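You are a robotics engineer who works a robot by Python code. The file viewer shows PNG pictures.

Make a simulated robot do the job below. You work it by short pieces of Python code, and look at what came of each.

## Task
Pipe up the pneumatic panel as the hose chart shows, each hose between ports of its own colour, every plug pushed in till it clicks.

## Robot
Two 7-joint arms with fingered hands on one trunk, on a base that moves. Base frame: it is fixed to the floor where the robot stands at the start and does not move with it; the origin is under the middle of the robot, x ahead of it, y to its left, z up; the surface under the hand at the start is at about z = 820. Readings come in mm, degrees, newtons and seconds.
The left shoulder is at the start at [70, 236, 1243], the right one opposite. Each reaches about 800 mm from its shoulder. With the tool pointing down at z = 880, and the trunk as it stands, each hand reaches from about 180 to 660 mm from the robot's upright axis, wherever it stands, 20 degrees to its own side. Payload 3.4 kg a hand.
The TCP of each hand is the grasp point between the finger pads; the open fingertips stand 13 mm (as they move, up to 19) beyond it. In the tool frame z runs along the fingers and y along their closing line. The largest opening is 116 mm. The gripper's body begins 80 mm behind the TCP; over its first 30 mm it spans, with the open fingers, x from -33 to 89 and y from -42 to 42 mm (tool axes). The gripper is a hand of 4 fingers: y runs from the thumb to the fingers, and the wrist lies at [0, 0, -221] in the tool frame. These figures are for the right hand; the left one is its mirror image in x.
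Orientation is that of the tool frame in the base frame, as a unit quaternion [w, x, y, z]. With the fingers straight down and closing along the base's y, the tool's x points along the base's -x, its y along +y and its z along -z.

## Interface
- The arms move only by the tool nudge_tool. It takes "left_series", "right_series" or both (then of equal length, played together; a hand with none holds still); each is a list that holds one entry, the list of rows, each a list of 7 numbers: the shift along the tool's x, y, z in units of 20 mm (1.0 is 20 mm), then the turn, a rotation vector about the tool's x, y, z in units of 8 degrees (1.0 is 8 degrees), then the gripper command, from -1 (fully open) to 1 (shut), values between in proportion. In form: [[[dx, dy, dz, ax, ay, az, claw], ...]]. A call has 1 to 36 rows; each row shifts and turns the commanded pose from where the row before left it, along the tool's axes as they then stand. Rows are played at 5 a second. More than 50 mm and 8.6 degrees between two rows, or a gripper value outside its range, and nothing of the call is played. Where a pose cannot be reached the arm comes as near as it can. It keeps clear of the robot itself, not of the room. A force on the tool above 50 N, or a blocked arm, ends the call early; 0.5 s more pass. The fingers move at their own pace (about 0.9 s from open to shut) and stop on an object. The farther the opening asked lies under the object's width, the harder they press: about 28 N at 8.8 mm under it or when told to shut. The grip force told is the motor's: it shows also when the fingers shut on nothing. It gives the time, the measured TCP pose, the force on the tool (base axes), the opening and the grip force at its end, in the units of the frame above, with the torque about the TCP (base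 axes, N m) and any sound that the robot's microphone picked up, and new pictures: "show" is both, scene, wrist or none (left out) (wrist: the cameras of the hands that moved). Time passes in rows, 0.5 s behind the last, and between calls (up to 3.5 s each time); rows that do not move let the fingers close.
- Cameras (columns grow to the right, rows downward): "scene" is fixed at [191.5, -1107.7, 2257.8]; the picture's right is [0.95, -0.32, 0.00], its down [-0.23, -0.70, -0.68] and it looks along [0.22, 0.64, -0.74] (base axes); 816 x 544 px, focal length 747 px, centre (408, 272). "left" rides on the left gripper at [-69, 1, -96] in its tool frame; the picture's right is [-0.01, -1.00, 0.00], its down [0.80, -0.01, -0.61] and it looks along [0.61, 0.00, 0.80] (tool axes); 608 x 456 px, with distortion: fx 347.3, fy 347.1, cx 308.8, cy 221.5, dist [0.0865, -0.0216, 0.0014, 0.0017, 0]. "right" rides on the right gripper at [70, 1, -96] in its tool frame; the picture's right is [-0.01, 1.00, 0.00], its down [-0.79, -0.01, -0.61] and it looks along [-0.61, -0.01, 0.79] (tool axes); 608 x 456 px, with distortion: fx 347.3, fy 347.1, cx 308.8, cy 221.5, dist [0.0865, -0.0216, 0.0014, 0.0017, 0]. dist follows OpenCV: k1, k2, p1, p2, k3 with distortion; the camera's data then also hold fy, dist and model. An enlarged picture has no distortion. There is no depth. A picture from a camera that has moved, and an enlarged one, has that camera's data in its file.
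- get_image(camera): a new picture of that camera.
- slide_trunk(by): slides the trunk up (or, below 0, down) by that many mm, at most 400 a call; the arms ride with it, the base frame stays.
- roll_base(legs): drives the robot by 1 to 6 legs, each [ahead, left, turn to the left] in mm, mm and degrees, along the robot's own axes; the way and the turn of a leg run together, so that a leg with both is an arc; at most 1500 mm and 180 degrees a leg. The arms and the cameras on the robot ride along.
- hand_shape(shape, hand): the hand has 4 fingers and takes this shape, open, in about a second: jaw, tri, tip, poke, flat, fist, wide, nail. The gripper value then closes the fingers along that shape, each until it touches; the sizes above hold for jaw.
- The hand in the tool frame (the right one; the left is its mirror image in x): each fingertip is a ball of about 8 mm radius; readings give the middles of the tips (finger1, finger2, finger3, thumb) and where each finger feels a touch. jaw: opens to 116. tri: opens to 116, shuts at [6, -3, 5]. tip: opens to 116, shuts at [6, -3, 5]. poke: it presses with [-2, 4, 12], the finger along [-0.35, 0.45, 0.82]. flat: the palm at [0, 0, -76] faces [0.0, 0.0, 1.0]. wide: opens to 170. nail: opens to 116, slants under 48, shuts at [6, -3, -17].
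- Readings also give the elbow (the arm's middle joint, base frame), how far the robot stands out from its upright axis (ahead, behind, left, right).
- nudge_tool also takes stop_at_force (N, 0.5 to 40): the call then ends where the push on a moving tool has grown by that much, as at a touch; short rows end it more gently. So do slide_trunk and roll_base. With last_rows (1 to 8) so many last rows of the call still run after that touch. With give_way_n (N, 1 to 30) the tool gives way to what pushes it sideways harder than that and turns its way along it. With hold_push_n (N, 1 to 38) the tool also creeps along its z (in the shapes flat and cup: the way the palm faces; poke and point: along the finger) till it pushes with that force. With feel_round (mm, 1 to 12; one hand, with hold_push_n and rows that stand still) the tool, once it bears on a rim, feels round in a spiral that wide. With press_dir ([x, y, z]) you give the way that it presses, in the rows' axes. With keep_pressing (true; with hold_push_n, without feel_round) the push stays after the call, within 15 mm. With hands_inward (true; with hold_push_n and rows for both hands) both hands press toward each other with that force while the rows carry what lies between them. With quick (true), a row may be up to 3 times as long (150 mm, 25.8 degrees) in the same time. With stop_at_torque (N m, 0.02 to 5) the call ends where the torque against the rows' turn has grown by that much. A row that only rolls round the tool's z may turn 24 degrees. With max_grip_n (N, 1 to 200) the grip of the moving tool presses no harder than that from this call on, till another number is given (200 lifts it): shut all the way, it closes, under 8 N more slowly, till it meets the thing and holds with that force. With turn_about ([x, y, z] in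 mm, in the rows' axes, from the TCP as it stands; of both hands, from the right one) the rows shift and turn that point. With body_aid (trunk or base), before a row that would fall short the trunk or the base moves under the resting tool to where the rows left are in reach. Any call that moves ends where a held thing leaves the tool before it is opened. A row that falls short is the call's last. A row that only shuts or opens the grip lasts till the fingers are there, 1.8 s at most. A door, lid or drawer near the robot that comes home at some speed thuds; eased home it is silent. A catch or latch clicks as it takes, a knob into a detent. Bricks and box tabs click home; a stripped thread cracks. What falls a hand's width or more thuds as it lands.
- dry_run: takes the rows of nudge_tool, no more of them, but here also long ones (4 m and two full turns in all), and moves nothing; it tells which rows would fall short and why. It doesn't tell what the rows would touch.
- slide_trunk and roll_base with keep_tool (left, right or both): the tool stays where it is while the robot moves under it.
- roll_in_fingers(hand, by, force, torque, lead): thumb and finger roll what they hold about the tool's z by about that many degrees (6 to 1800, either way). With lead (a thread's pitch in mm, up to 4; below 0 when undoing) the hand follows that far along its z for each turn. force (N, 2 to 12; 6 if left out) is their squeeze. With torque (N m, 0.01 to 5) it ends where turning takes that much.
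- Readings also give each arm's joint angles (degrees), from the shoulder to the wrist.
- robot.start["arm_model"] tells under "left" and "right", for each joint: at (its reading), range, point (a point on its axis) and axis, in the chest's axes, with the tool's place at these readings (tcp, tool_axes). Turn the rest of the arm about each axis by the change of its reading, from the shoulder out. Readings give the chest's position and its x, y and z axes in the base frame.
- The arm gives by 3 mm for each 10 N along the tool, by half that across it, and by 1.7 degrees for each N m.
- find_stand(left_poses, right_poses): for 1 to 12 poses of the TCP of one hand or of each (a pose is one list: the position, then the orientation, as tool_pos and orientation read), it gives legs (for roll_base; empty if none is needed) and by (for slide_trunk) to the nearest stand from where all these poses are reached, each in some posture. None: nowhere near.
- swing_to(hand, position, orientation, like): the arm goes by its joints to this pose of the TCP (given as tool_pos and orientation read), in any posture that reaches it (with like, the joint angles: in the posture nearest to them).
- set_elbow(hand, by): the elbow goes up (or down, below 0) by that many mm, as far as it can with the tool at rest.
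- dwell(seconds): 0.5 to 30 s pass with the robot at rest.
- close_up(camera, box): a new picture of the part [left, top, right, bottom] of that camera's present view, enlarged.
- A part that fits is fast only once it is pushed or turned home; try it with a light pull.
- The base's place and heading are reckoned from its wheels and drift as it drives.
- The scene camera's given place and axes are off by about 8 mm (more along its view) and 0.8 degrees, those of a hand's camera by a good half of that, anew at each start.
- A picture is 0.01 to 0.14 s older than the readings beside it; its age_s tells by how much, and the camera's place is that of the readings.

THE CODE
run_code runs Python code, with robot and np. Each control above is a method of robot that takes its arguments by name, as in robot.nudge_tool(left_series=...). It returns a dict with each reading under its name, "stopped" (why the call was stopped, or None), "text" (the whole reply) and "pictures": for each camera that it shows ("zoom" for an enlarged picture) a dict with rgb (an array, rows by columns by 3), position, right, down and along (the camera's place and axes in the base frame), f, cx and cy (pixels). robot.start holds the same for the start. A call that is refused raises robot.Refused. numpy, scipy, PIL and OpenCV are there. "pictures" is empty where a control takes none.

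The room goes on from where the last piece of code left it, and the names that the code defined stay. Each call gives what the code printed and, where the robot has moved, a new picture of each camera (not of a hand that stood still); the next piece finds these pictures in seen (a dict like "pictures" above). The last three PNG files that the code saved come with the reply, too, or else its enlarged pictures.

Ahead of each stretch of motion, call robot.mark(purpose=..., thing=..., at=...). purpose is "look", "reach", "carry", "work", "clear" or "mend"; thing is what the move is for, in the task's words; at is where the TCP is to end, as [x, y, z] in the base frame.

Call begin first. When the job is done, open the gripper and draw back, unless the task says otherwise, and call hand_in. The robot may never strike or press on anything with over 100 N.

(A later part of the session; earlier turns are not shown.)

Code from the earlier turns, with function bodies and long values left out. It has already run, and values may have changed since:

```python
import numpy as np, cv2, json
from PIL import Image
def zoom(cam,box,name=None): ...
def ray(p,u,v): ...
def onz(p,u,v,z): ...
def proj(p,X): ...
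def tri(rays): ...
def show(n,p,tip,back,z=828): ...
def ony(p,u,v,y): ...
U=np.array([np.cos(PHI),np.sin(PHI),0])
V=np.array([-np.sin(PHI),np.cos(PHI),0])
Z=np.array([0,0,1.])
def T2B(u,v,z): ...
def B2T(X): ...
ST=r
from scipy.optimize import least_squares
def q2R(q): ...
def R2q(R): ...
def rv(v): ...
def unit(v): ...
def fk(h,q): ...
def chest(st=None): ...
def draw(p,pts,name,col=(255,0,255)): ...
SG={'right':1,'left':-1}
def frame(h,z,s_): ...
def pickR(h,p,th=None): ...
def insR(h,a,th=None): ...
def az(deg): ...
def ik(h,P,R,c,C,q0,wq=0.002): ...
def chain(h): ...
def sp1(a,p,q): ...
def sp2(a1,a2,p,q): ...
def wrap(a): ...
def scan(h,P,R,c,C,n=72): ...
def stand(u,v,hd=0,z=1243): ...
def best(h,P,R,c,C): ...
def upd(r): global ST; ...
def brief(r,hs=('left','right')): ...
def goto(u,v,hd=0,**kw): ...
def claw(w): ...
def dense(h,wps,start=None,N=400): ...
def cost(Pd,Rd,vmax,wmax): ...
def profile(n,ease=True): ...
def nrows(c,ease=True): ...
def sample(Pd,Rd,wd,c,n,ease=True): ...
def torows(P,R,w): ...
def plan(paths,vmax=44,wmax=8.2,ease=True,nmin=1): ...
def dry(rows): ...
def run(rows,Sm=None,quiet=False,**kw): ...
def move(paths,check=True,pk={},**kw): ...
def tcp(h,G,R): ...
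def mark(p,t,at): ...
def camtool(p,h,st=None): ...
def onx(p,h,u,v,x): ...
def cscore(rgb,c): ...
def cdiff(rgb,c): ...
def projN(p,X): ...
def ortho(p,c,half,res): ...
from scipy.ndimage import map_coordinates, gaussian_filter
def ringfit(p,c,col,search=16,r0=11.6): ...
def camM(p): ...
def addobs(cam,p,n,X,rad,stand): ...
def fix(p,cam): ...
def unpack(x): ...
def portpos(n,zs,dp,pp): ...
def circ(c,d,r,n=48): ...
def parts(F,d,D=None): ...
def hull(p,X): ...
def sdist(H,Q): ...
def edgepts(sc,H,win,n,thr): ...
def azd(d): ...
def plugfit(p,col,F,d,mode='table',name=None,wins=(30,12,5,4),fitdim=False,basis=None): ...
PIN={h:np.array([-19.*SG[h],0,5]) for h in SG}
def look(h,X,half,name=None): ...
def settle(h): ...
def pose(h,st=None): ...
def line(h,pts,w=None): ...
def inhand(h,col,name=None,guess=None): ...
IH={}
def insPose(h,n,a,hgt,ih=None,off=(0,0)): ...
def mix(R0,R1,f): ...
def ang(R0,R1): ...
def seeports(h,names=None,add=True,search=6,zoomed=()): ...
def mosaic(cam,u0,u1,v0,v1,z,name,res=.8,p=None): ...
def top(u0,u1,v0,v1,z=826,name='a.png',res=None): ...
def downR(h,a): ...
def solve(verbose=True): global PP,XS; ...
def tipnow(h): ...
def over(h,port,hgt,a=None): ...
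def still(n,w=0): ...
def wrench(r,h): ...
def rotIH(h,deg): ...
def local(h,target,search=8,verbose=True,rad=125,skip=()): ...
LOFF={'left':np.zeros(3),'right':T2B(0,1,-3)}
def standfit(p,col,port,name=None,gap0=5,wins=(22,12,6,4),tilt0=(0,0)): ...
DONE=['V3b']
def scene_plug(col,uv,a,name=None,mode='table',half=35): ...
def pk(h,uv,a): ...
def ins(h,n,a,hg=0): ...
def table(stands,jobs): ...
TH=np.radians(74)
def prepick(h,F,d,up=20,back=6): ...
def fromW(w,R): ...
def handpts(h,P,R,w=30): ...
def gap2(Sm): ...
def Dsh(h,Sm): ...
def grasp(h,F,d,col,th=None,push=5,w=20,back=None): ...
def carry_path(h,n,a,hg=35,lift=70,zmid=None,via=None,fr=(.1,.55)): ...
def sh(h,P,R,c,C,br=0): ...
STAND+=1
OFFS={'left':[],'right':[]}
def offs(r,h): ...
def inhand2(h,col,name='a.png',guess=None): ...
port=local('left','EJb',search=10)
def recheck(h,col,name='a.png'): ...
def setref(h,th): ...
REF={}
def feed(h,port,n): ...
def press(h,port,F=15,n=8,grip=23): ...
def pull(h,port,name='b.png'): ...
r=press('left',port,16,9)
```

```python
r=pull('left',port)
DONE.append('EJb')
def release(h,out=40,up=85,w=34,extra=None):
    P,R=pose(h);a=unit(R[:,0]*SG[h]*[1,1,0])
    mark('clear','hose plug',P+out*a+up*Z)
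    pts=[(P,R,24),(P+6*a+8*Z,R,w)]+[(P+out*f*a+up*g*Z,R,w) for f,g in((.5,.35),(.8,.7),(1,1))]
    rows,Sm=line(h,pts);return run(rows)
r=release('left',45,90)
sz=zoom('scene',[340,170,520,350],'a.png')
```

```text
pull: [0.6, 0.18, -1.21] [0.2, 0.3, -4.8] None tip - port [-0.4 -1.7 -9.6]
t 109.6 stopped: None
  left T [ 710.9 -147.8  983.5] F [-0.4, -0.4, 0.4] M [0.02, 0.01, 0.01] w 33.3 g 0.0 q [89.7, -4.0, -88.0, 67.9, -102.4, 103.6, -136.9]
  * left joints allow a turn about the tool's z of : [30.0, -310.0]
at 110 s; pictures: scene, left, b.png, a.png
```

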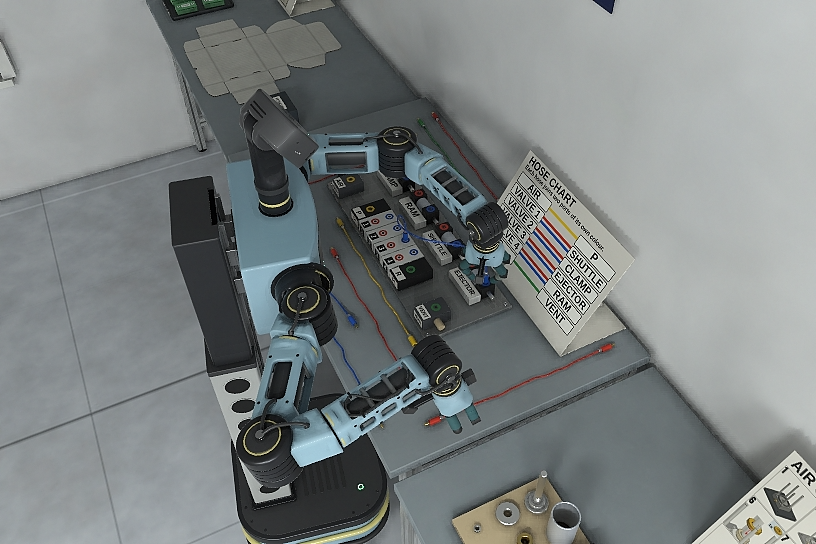

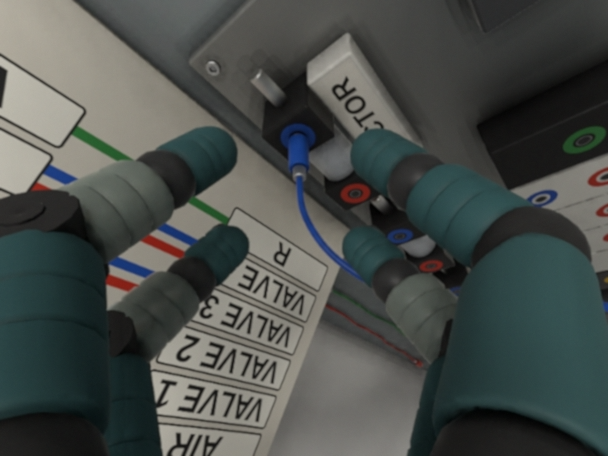

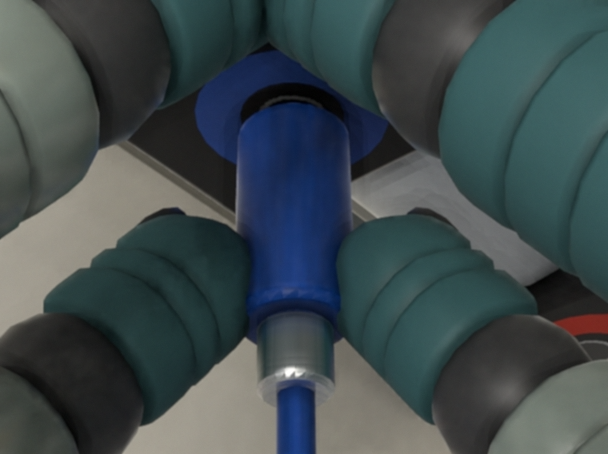

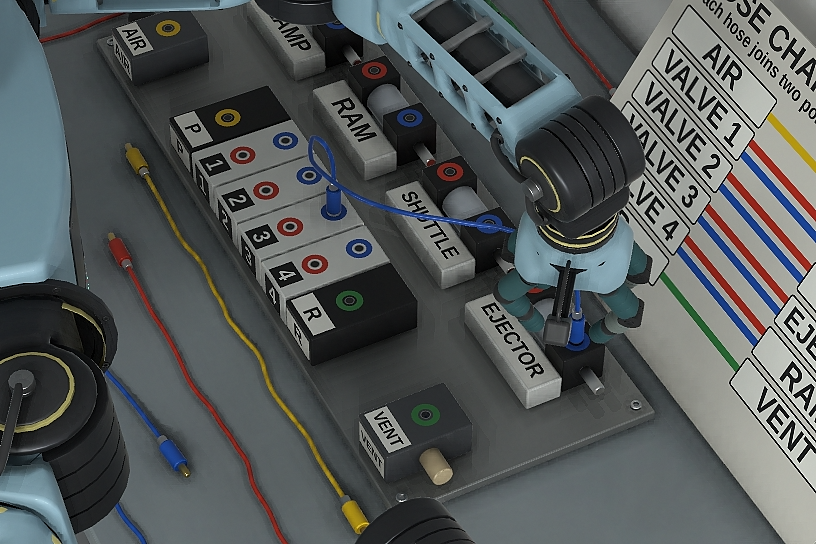

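```python
portE=local('left','EJb')
q=look('left',portE+12*Z,24,'a.png')
q2=look('scene',PP['V3b']+15*Z,40,'b.png')
q3=look('scene',PP['EJb']+15*Z,40,'c.png')
```

```text
local shift [-1.4 -7.4  3.5] rot [ 0.1  0.  -0. ] [('EJr', 72, 0.1, 11.55), ('EJb', 56, 0.1, 11.49)]
at 110 s; pictures: a.png, b.png, c.png
```

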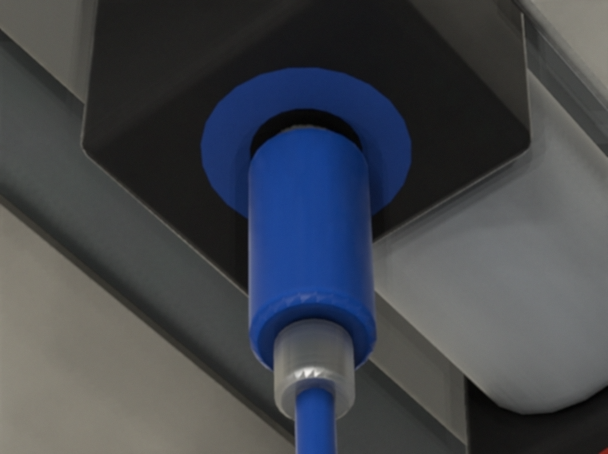

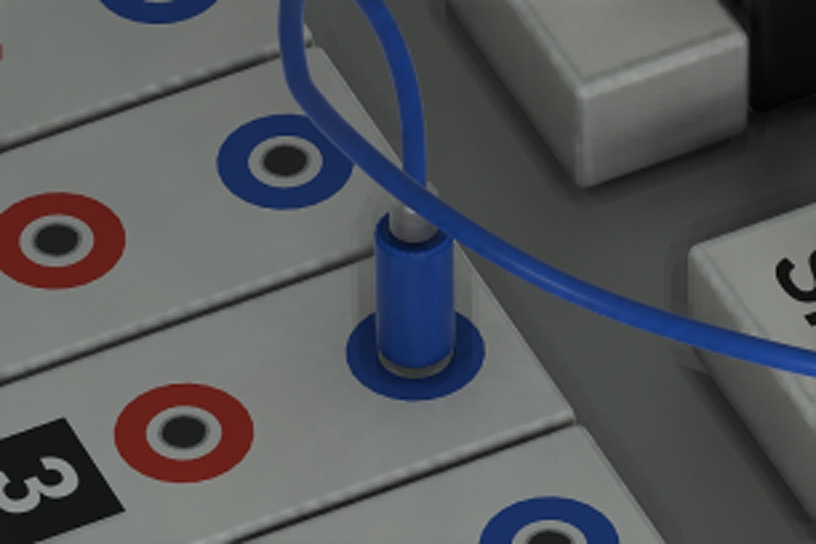

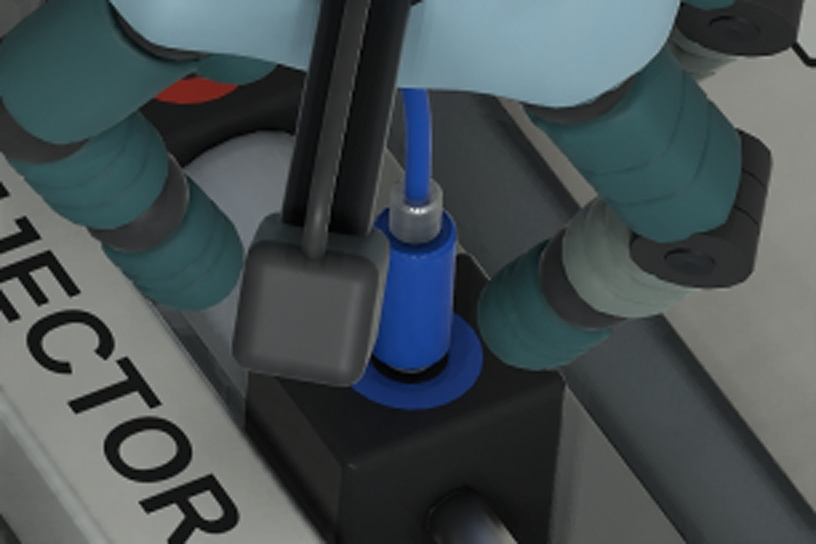

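```python
F,d=scene_plug('r',(465,205),90,'a.png')
pre,Rp=prepick('right',F,d,22)
PL,RL=pose('left');PR,RRt=pose('right')
RLp=frame('left',-Z+.3*U-.35*V,az(-100))
WL=[(T2B(690,-110,1070),mix(RL,RLp,.25),30),(T2B(700,100,1085),mix(RL,RLp,.7),30),(T2B(640,360,1060),RLp,30)]
R1_,R2_=mix(RRt,Rp,.45),mix(RRt,Rp,.9)
WR=[(fromW((505,-370,1190),R1_),R1_,28),(fromW((500,-150,1020),R2_),R2_,26),(pre+T2B(0,-12,30),Rp,26),(pre,Rp,26)]
rows,Sm=plan({'left':WL,'right':WR})
print([B2T(w[0]) for w in WR],gap2(Sm),Dsh('left',Sm),Dsh('right',Sm));dry(rows)
```

```text
scene plug [468.5 220.1 826.5] az 88.5 dz 0.00 (95, 21)
[array([ 482.3, -254.2, 1003.1]), array([489.7,  53.4, 934.1]), array([467.8, 182.6, 899.1]), array([467.8, 194.6, 869.1])] [225, 213, 198, 193, 201, 210, 217, 220, 222, 227, 233, 236, 233, 229, 226, 221, 216, 214, 223, 235] [513, 505, 489, 470, 440, 413, 389, 368, 350, 334, 322, 314, 307, 303, 302, 303, 307, 315, 323, 327] [274, 274, 274, 275, 276, 275, 275, 273, 270, 269, 270, 274, 282, 295, 311, 329, 347, 371, 396, 409]
19 rows; every row is in reach
at 110 s; pictures: scene, a.png
```

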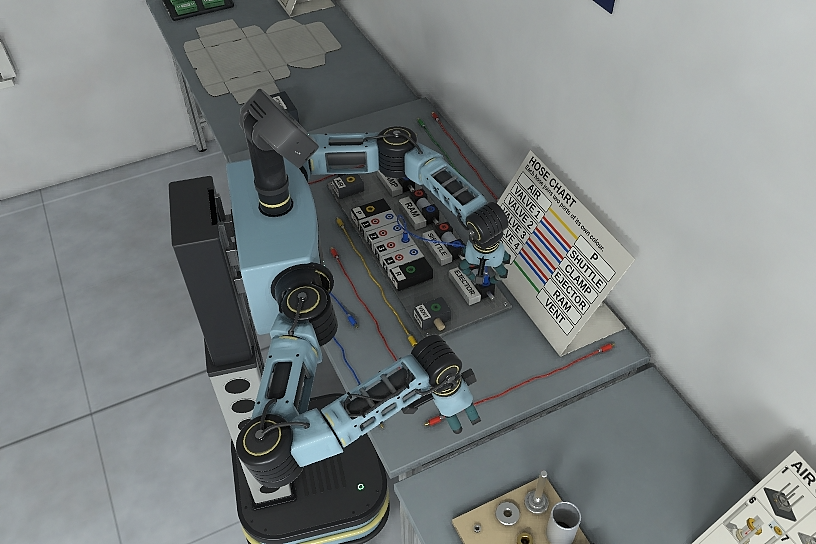

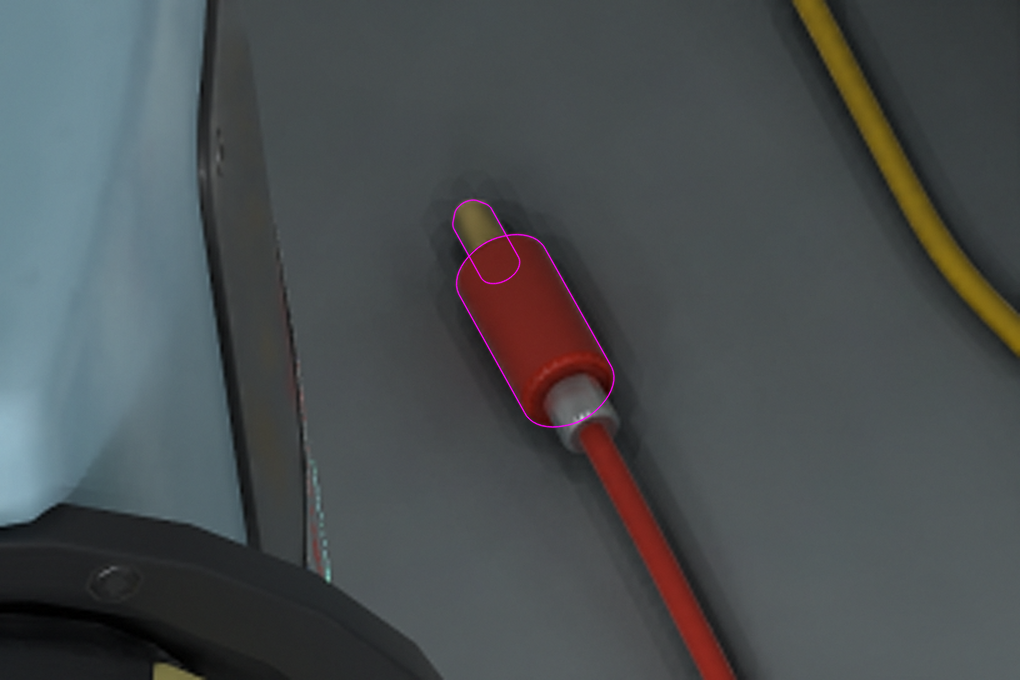

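```python
mark('reach','red hose plug',pre-22*Z)
r=run(rows,Sm);print(B2T(np.array(r['right_elbow'])))
def fitlying(h,col,F,d):
    q=look(h,F-13*d,30)
    sc=gaussian_filter(np.clip(cscore(q['rgb'],col),0,.3),2);dt_=gaussian_filter(cv2.distanceTransform((sc>.12).astype(np.uint8),cv2.DIST_L2,5),14)
    iy,ix=np.unravel_index(dt_.argmax(),dt_.shape);F=onz(q,ix,iy,F[2])+13*d
    F1,d1,n=plugfit(q,col,F,d,'table',None,wins=(40,20,8,4));print('  table',B2T(F1),'%.1f'%azd(d1),n)
    F5,d5,n=plugfit(q,col,F1,d1,'free5',None,wins=(8,4));print('  free5',B2T(F5),'%.1f'%azd(d5),'pitch %.1f'%np.degrees(d5[2]),n)
    F2,d2,n=plugfit(q,col,F1,d1,'free','a.png',wins=(8,4));print('  free ',B2T(F2),'%.1f'%azd(d2),n)
    return .3*F1+.7*F2,d2
F,d=fitlying('right','r',F,d)
sz=zoom('scene',[340,170,520,350],'b.png')
```

```text
t 115.0 stopped: None
  left T [ 638.8  363.7 1063. ] F [1.1, 0.4, 0.7] M [-0.01, 0.0, -0.02] w 29.5 g 0.1 q [147.1, 125.0, -109.5, 123.7, -85.3, 110.1, -171.9]
  right T [466.8 195.  868. ] F [0.4, 0.3, -1.0] M [-0.01, 0.01, 0.0] w 26.2 g 0.0 q [39.7, 11.8, -98.9, 103.4, 50.4, -11.9, 76.4]
  * left joints allow a turn about the tool's z of : [0.0, -340.0]
  * right joints allow a turn about the tool's z of : [150.0, -360.0]
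  err left [-1.7  2.9  0.2] 0.2
  err right [-2.9  1.4 -0.3] 0.2
[ 417.  -318.6  970.8]
  table [468.4 219.7 826.5] 88.1 (97, 32)
  free5 [468.4 219.8 826.6] 88.1 pitch 1.8 (99, 32)
  free  [468.4 220.  826.2] 88.1 (95, 32)
at 115 s; pictures: scene, right, left, a.png, b.png
```

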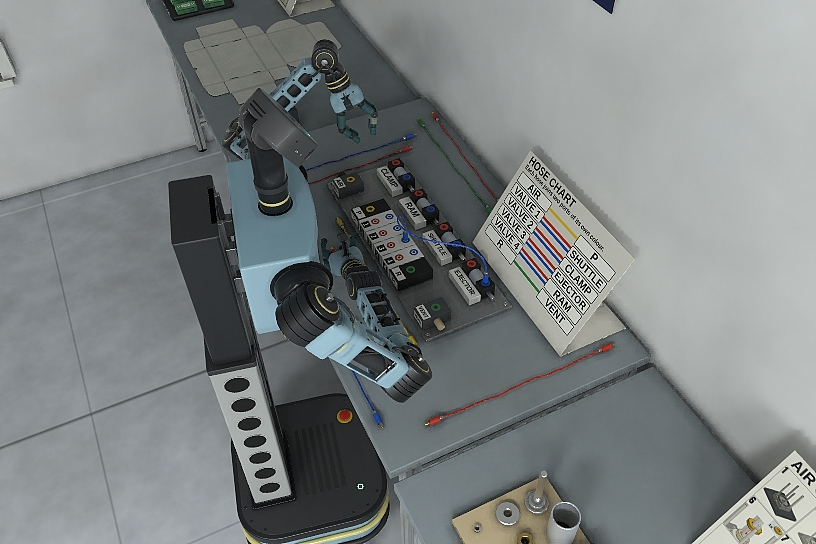

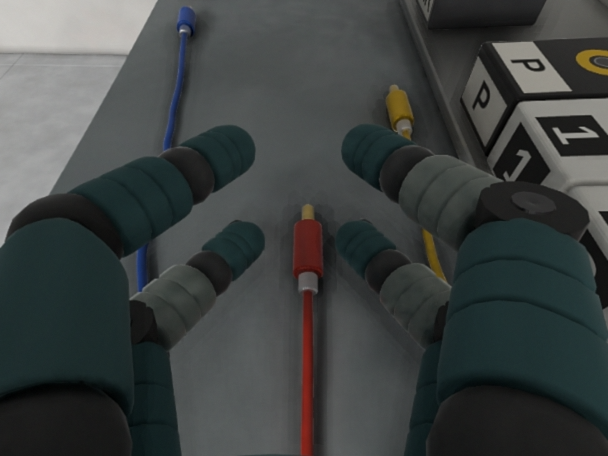

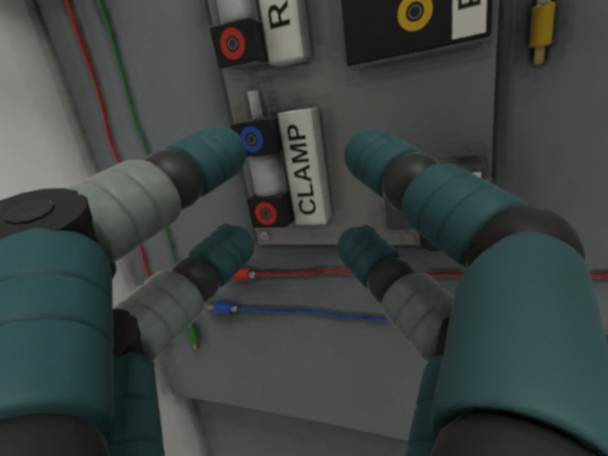

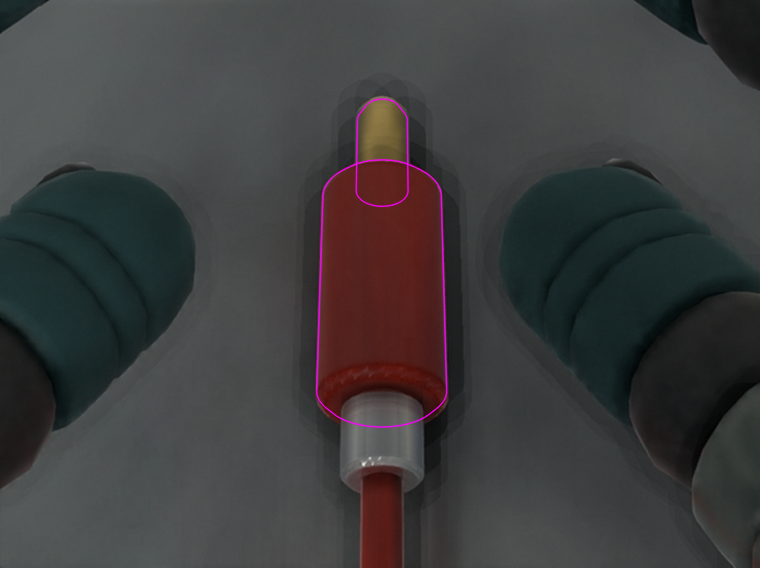

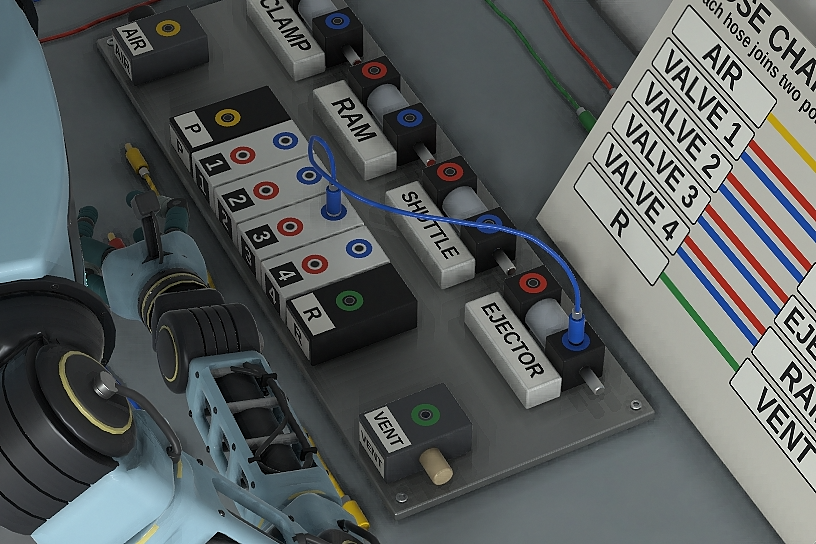

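```python
def take(h,F,d,col,th=None,back=None,**kw):
    OFFS[h]=[];r=grasp(h,F,d,col,th=th,back=back,**kw);setref(h,th or TH);return r
r=take('right',F,d,'r',th=np.radians(76),back=21)
```

```text
pinch err [0.7 0.  0.9] [-1.0, 0.4, -0.2]
t 118.5 stopped: None
  right T [467.5 197.9 846.1] F [-1.3, 0.7, 4.8] M [0.01, 0.01, -0.01] w 0.5 g 12.0 q [41.7, 9.9, -103.9, 97.7, 53.7, -3.6, 74.7]
  * left_mean force : [-0.05, 0.09, 0.0]
  * right_mean force : [-0.3, -0.37, 4.13]
  * right_touch : [None, [-19.5, 5.8, 6.4], [-19.4, -8.9, 7.0], None]
  * right joints allow a turn about the tool's z of : [160.0, -360.0]
  touch offset -0.4 -> axis offset -1.2 (toward camera +), z 6.7, sep 11.8
  pinch [467.6 199.  826.7] [[18.9, 6.0, 4.5], [-19.0, 10.5, 4.9], [-19.0, -13.2, 4.9], [17.9, -4.2, 3.4]]
in hand F [-14.6  -1.4  26.5] theta 74.8 yaw 0.5 pinch behind 21.9 off-axis [ 1.4  1.6 -0.4] (63, 27)
  ref [-14.7  -1.4  26.6] theta 75.4 offset -1.3 behind 22.0
at 119 s; pictures: scene, right, a.png
```

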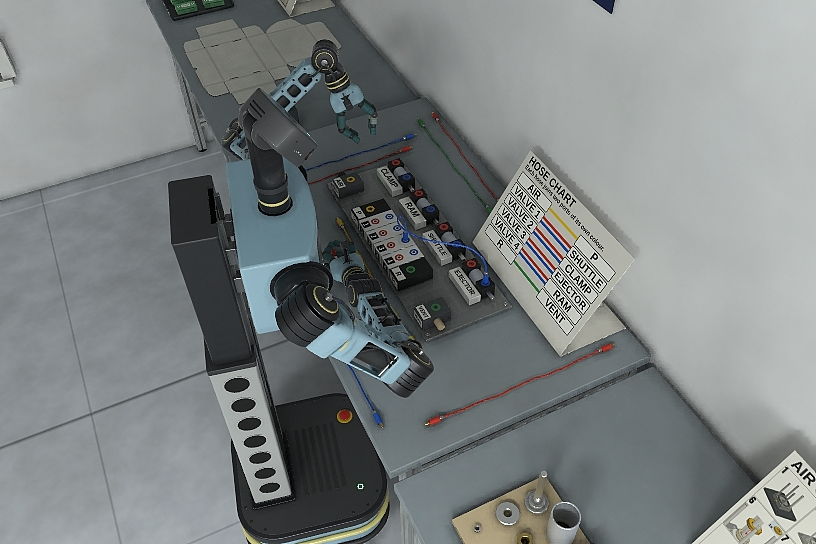

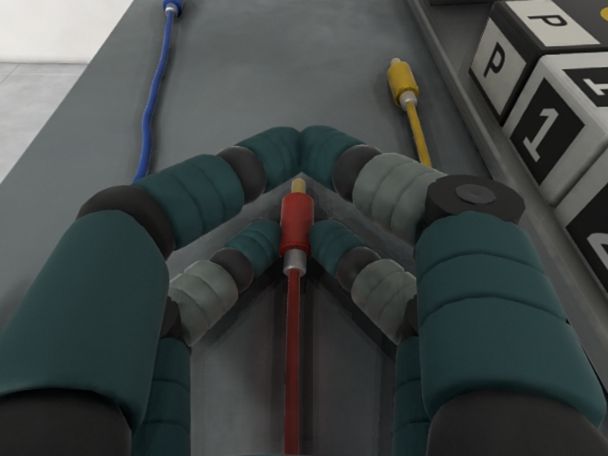

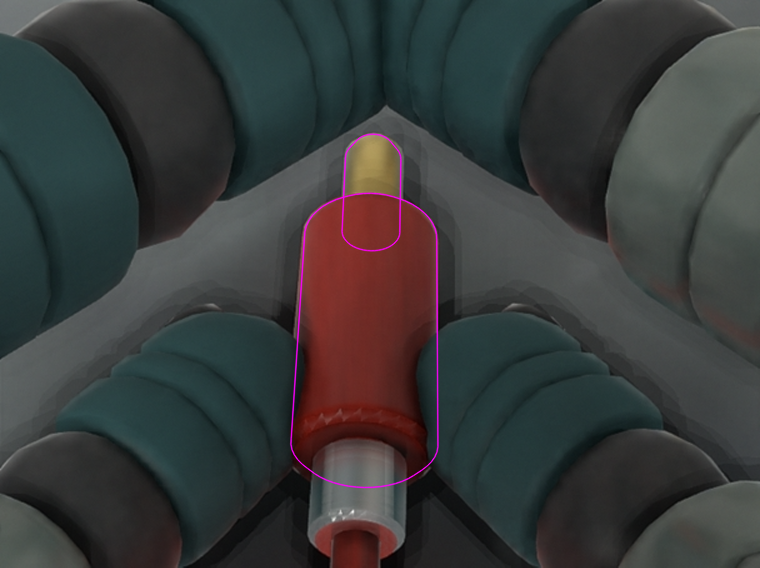

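```python
P0,R0=pose('right')
mark('carry','red hose plug to valve 3',insPose('right','V3r',165,-12)[0])
P,R=insPose('right','V3r',165,35)
r=move({'right':[(P0+T2B(4,8,55),mix(R0,R,.12))]},pk=dict(vmax=30));offs(r,'right')
r=goto(270,75,0);brief(r,['right']);STAND+=1
c,C=chest()
for a in(135,150,165,180):print(a,sh('right',*insPose('right','V3r',a,20),c,C))
q=top(330,640,-300,100,824,'a.png')
```

```text
2 rows; every row is in reach
t 119.6 stopped: None
  right T [473.3 204.4 900.1] F [0.1, 0.4, 0.1] M [0.01, 0.03, -0.03] w 0.5 g 12.1 q [50.9, 6.8, -98.4, 106.3, 54.5, -23.8, 76.7]
  * right_touch : [None, [-18.7, 5.1, 5.5], [-19.0, -8.7, 5.1], None]
  * right joints allow a turn about the tool's z of : [140.0, -300.0]
  err right [ 1.6 -0.7  0.9] 0.5
  touch offset 0.1 -> axis offset 0.4 (toward camera +), z 5.3, sep 11.8
base at [270.9  68.8   0. ] 0.4999999999999991 None
t 121.1 stopped: None
  right T [456.8 331.5 900.1] F [-0.9, 0.4, 0.9] M [-0.01, 0.01, 0.02] w 0.5 g 11.8 q [50.9, 6.6, -98.4, 106.1, 54.6, -23.7, 76.7]
  * right_touch : [None, [-18.9, 4.8, 5.3], [-19.2, -8.2, 5.1], None]
135 17/17
150 19/19
165 22/22
180 20/26
at 121 s; pictures: scene, right, left, a.png
```

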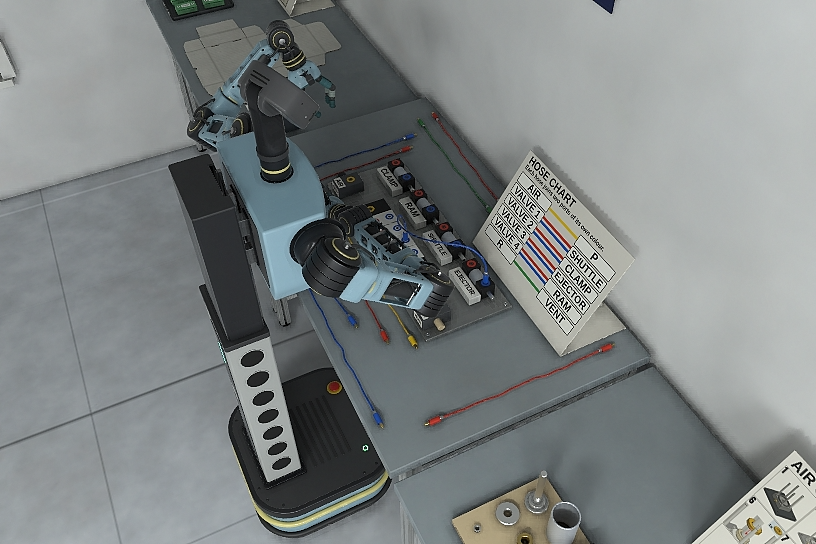

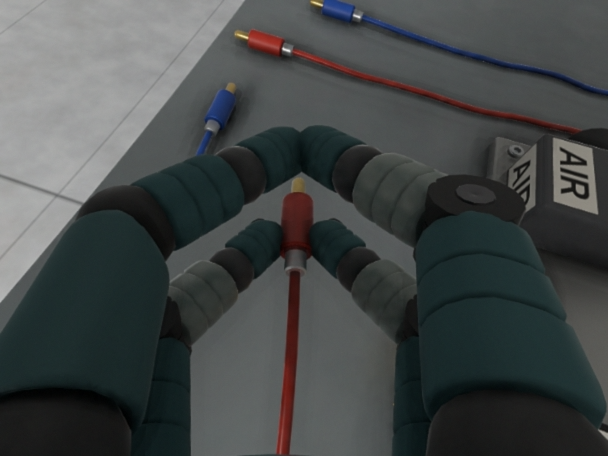

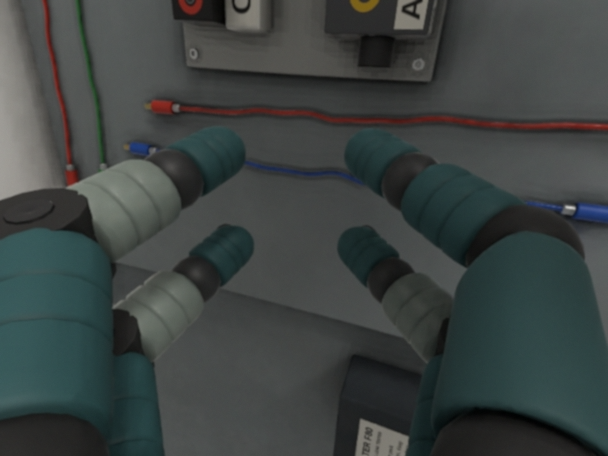

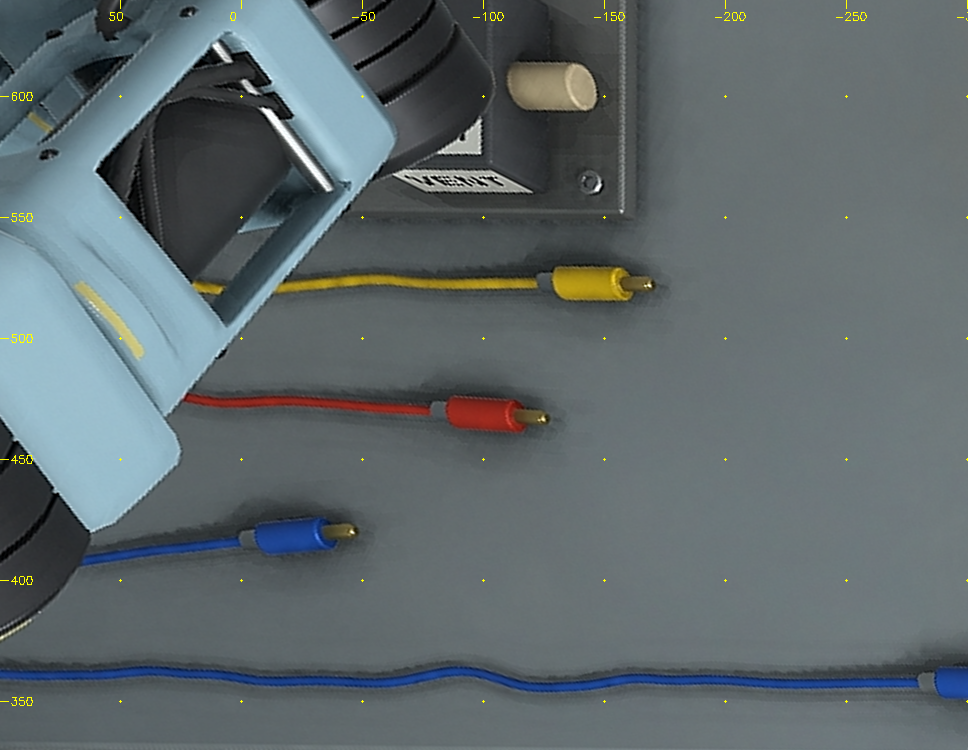

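```python
def hover_report(h,n,col,search=10,skip=()):
    recheck(h,col,'a.png')
    port=local(h,n,search=search,skip=tuple(skip)+tuple(DONE))
    if port is not None:print('  port - tip',B2T(port-tipnow(h)[0]),'dir',B2T(tipnow(h)[1])*100)
    return port
P0,R0=pose('right');P,R=insPose('right','V3r',155,35);P=P+LOFF['right']
W=[(T2B(495,255,935),mix(R0,R,.5)),(T2B(545,170,945),mix(R0,R,.92)),(P,R)]
r=move({'right':W},pk=dict(vmax=32,wmax=7.5));offs(r,'right')
port=hover_report('right','V3r','r')
q=look('right',PP['V3b']+LOFF['right']+12*Z,24,'b.png')
```

```text
14 rows; every row is in reach
t 124.8 stopped: None
  right T [582.  143.7 932.9] F [-0.4, -0.5, -0.2] M [0.02, 0.02, 0.0] w 0.5 g 12.0 q [98.2, -3.9, -101.5, 108.5, 84.7, -87.1, 47.6]
  * right_touch : [None, [-19.0, 3.9, 4.6], [-19.0, -7.9, 5.6], None]
  * right joints allow a turn about the tool's z of : [120.0, -220.0]
  err right [ 2.   0.4 -1.5] 0.4
  touch offset 0.0 -> axis offset 0.0 (toward camera +), z 5.1, sep 11.8
  recheck: axial 0.7 lateral -0.1 yaw 0.2 (62, 17)
  local shift [-0.1  0.1 -0.8] rot [0.1 0.  0.1] [('V1r', 72, 0.1, 11.44), ('V1b', 72, 0.0, 11.42), ('V2r', 72, 0.1, 11.39), ('V4b', 42, 0.6, 11.23)]
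  port - tip [ -2.6  -0.9 -30.1] dir [  -0.5    0.1 -100. ]
at 125 s; pictures: scene, right, a.png, b.png
```

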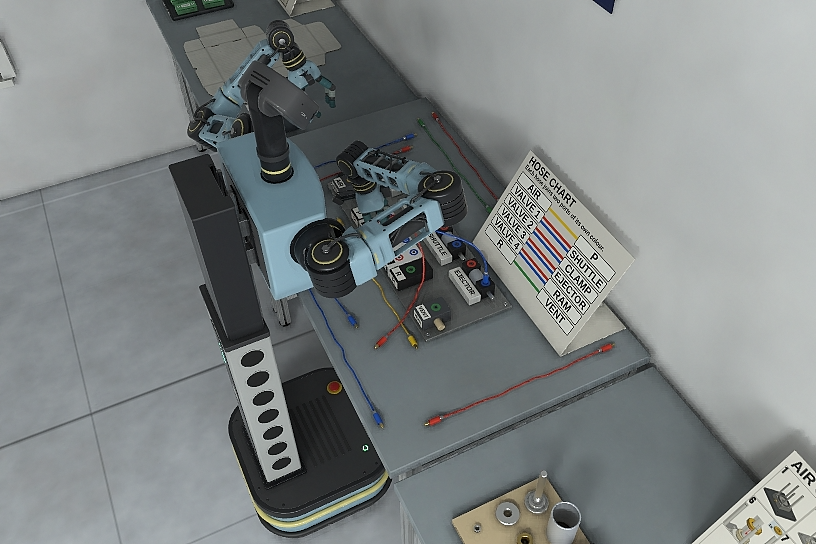

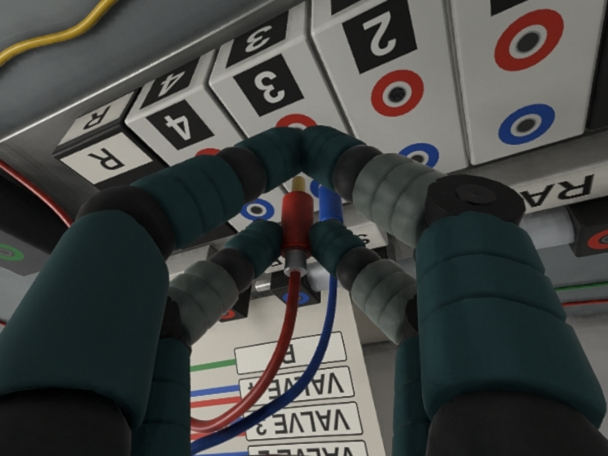

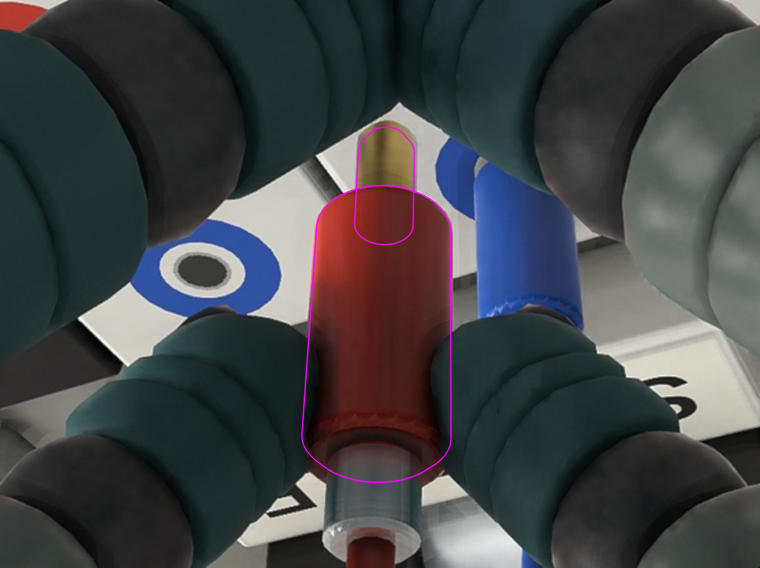

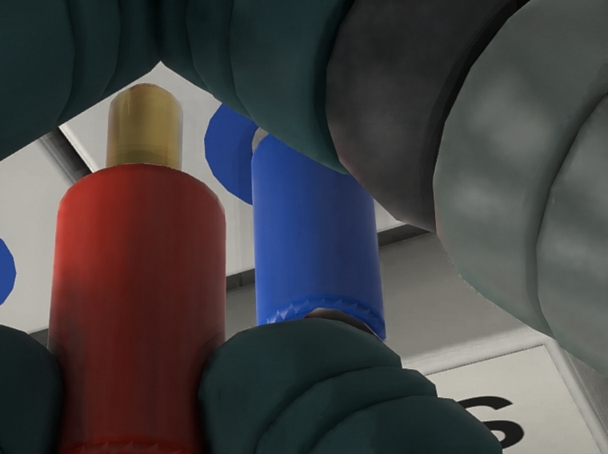

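```python
def recheck(h,col,name='a.png',verbose=True):
    Ft,dt=REF[h];P,R=pose(h);p=look(h,P+R@(Ft-7*dt),27);sg=SG[h]
    piv=Ft-((Ft-PIN[h])@dt)*dt
    sb=gaussian_filter(np.clip(cscore(p['rgb'],col),0,.3),1);sp=gaussian_filter(np.clip(cscore(p['rgb'],'y'),0,.15),1)
    def get(x):
        Q=rv(np.array([0,-x[0]/20*sg,0]))@rv(np.array([-x[2]/20,0,0]));return piv+Q@(Ft-piv)+np.array([0,x[1],0])+x[3]*dt,Q@dt
    def W(x): a,b=get(x);return P+R@a,R@b
    x=np.zeros(4);scale=p['f']/((P+R@Ft-p['position'])@p['along'])
    for win in(16,8,4):
        F,d=W(x);B,Pn=parts(F,d);Hb,Hp=hull(p,B),hull(p,Pn);Hf=hull(p,np.vstack([circ(F-26*d,d,5),circ(F-34*d,d,5)]))
        Qb=edgepts(sb,Hb,win,140,.05);Qp=edgepts(sp,Hp,win,60,.03)
        if len(Qp):Qp=Qp[sdist(Hb,Qp)>4]
        Qb=Qb[(sdist(Hf,Qb)>2)&(Qb[:,1]<proj(p,F-13*d)[1])]
        if col=='y':Qb=Qb[sdist(Hp,Qb)>3]
        def f(x):
            B,Pn=parts(*W(x));r=[sdist(hull(p,B),Qb)/scale/.1,[x[0]/1.,x[1]/.3,x[2]/.2,x[3]/.05]]
            if len(Qp):r.append(sdist(hull(p,Pn),Qp)/scale/.1)
            return np.concatenate(r)
        def jac(x): return np.array([(f(x+.02*e)-f(x-.02*e))/.04 for e in np.eye(len(x))]).T
        x=least_squares(f,x,jac,loss='soft_l1',f_scale=2,max_nfev=25).x
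    F,d=W(x);B,Pn=parts(F,d)
    im=cv2.resize(p['rgb'],None,fx=1.25,fy=1.25,interpolation=cv2.INTER_CUBIC)
    for H in(hull(p,B),hull(p,Pn),hull(p,circ(F-33.5*d,d,4.1))):cv2.polylines(im,[np.round((H+.5)*1.25*16-8).astype(np.int32)],True,(255,0,255),1,cv2.LINE_AA,4)
    Image.fromarray(im).save(name)
    print('  recheck: pitch %.1f lateral %.1f yaw %.1f axial %.1f'%(np.degrees(x[0]/20),x[1],np.degrees(x[2]/20),x[3]),len(Qb),len(Qp));IH[h]=get(x)
recheck('right','r');print('  port - tip',B2T(port-tipnow('right')[0]),'dir',B2T(tipnow('right')[1])*100)
```

```text
recheck: pitch -3.0 lateral -0.1 yaw 0.4 axial -0.0 68 31
  port - tip [ -1.   -1.8 -30.9] dir [ -5.    2.6 -99.8]
at 125 s; pictures: a.png
```

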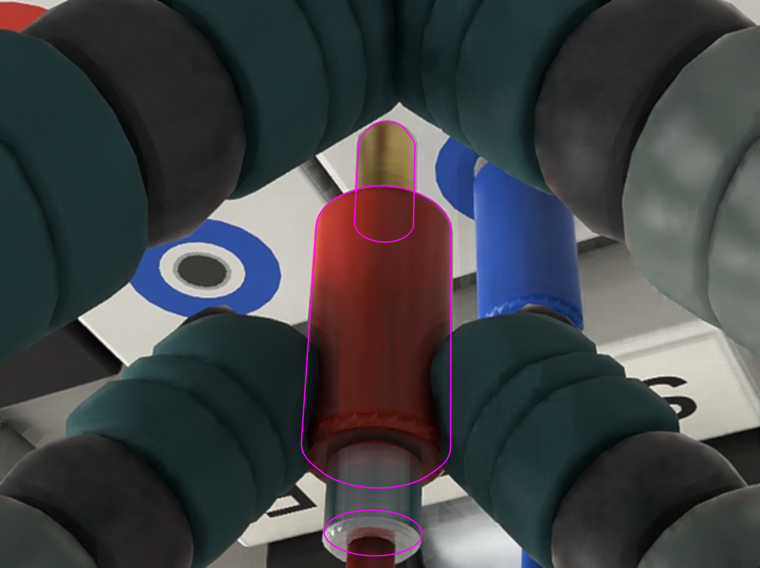

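```python
def feed(h,port,n):
    mark('work','hose plug into port '+n,over(h,port,-12)[0])
    h0=(tipnow(h)[0]-port)[2];P0,R0=pose(h);P1,R1=over(h,port,h0)
    ks=[k for k in(30,25,20,15,11,7.5,5,3,1,-1,-3,-5,-6.5,-7.5) if k<h0-2]
    pts=[]
    for i,k in enumerate(ks):
        f=min(1,(i+1)/3) if h0>15 else 1;P,R=over(h,port,k);pts.append((P+(1-f)*(P0-P1),mix(R0,R,f),0))
    rows,Sm=line(h,pts)
    r=run(rows,stop_at_force=5,max_grip_n=20);offs(r,h)
    e=tipnow(h)[0]-port;print('  tip - port',B2T(e));look(h,port+15*Z,26,'a.png');return r,e[2]
r,dep=feed('right',port,'V3r')
```

```text
t 128.3 stopped: None
  right T [578.3 143.4 896.9] F [-0.6, -0.4, 2.0] M [-0.03, -0.04, -0.03] w 0.9 g 20.0 q [96.2, -7.6, -107.6, 108.0, 79.1, -84.7, 52.2]
  * right_touch : [None, [-18.5, 5.5, 5.1], [-19.4, -8.3, 5.0], None]
  * right joints allow a turn about the tool's z of : [120.0, -220.0]
  touch offset 0.1 -> axis offset 0.1 (toward camera +), z 5.0, sep 11.2
  tip - port [-2.7 -0.  -5.1]
at 128 s; pictures: scene, right, a.png
```

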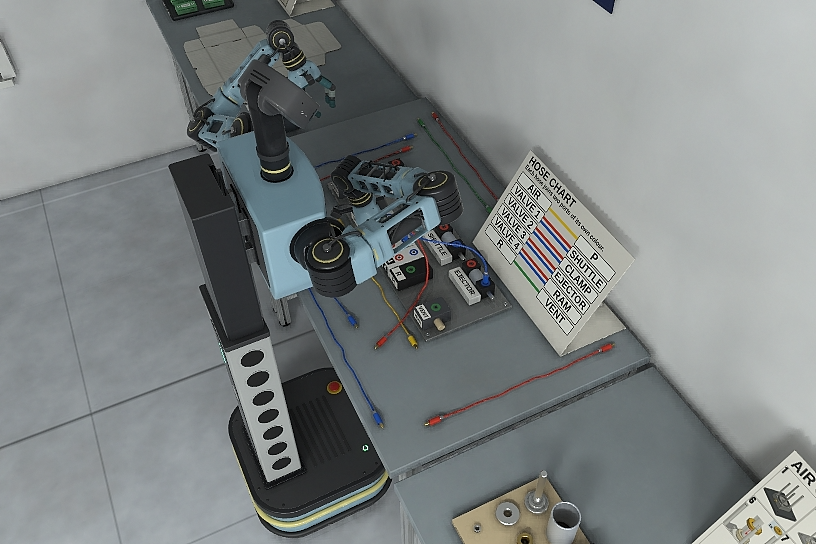

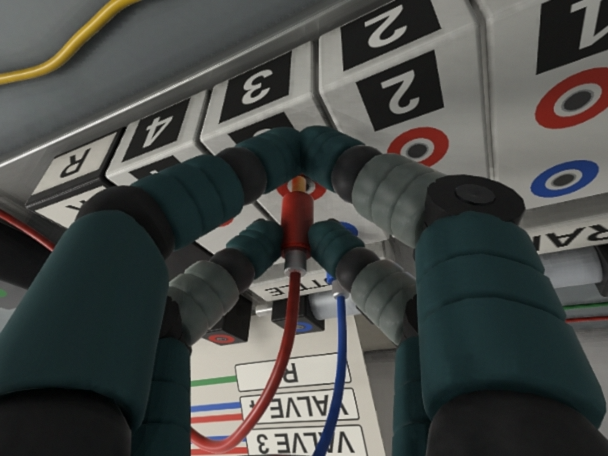

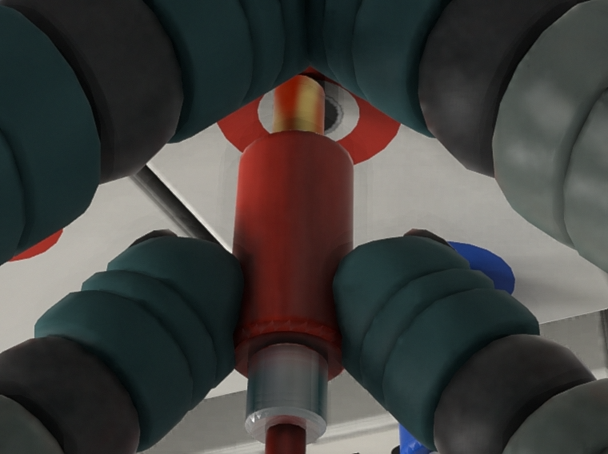

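```python
old=port.copy()
port=hover_report('right','V3r','r');print(B2T(port-old))
```

```text
recheck: pitch -3.1 lateral -0.2 yaw 0.7 axial -0.2 62 31
  local shift [-1.5  0.2 -1.6] rot [-0.  -0.   0.1] [('V1r', 59, 0.1, 11.41), ('V1b', 72, 0.1, 11.4), ('V2r', 48, 0.1, 11.39)]
  port - tip [1.4 0.  4.2] dir [   0.3    1.1 -100. ]
[-1.4  0.1 -0.8]
at 128 s; pictures: a.png
```

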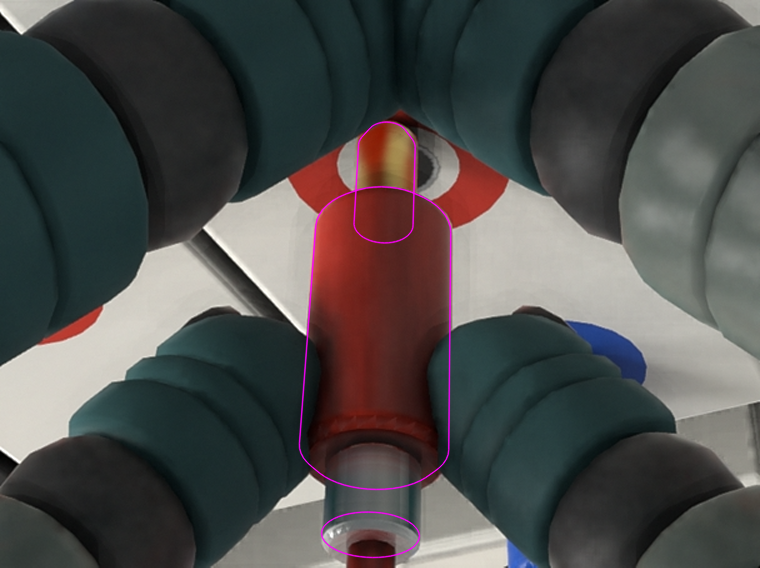

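```python
p=look('right',port+8*Z,18)
im=cv2.resize(p['rgb'],None,fx=2,fy=2,interpolation=cv2.INTER_CUBIC)
P,R=pose('right');Ft,dt=IH['right'];B,Pn=parts(P+R@Ft,R@dt)
for H,c_ in((hull(p,circ(port,Z,11.4)),(0,255,0)),(hull(p,circ(port,Z,6.2)),(0,255,0)),(hull(p,circ(port,Z,3.3)),(0,255,0)),(hull(p,B),(255,0,255)),(hull(p,Pn),(255,0,255))):
    cv2.polylines(im,[np.round((H+.5)*2*16-8).astype(np.int32)],True,c_,1,cv2.LINE_AA,4)
Image.fromarray(im).save('a.png');Image.fromarray(p['rgb']).save('b.png')
print(p['f']/((port-p['position'])@p['along']),p['f']/((tipnow('right')[0]-p['position'])@p['along']))
print([B2T(P+R@np.array(a)-port) for a in ST['right_fingertips']])
```

```text
12.180285588983649 12.06836359313723
[array([-32.8,  22.6,  20.3]), array([ 2.3, 10. , 30. ]), array([ -7.5, -10.1,  30. ]), array([-35.3,  13.5,  20.4])]
at 128 s; pictures: a.png, b.png
```

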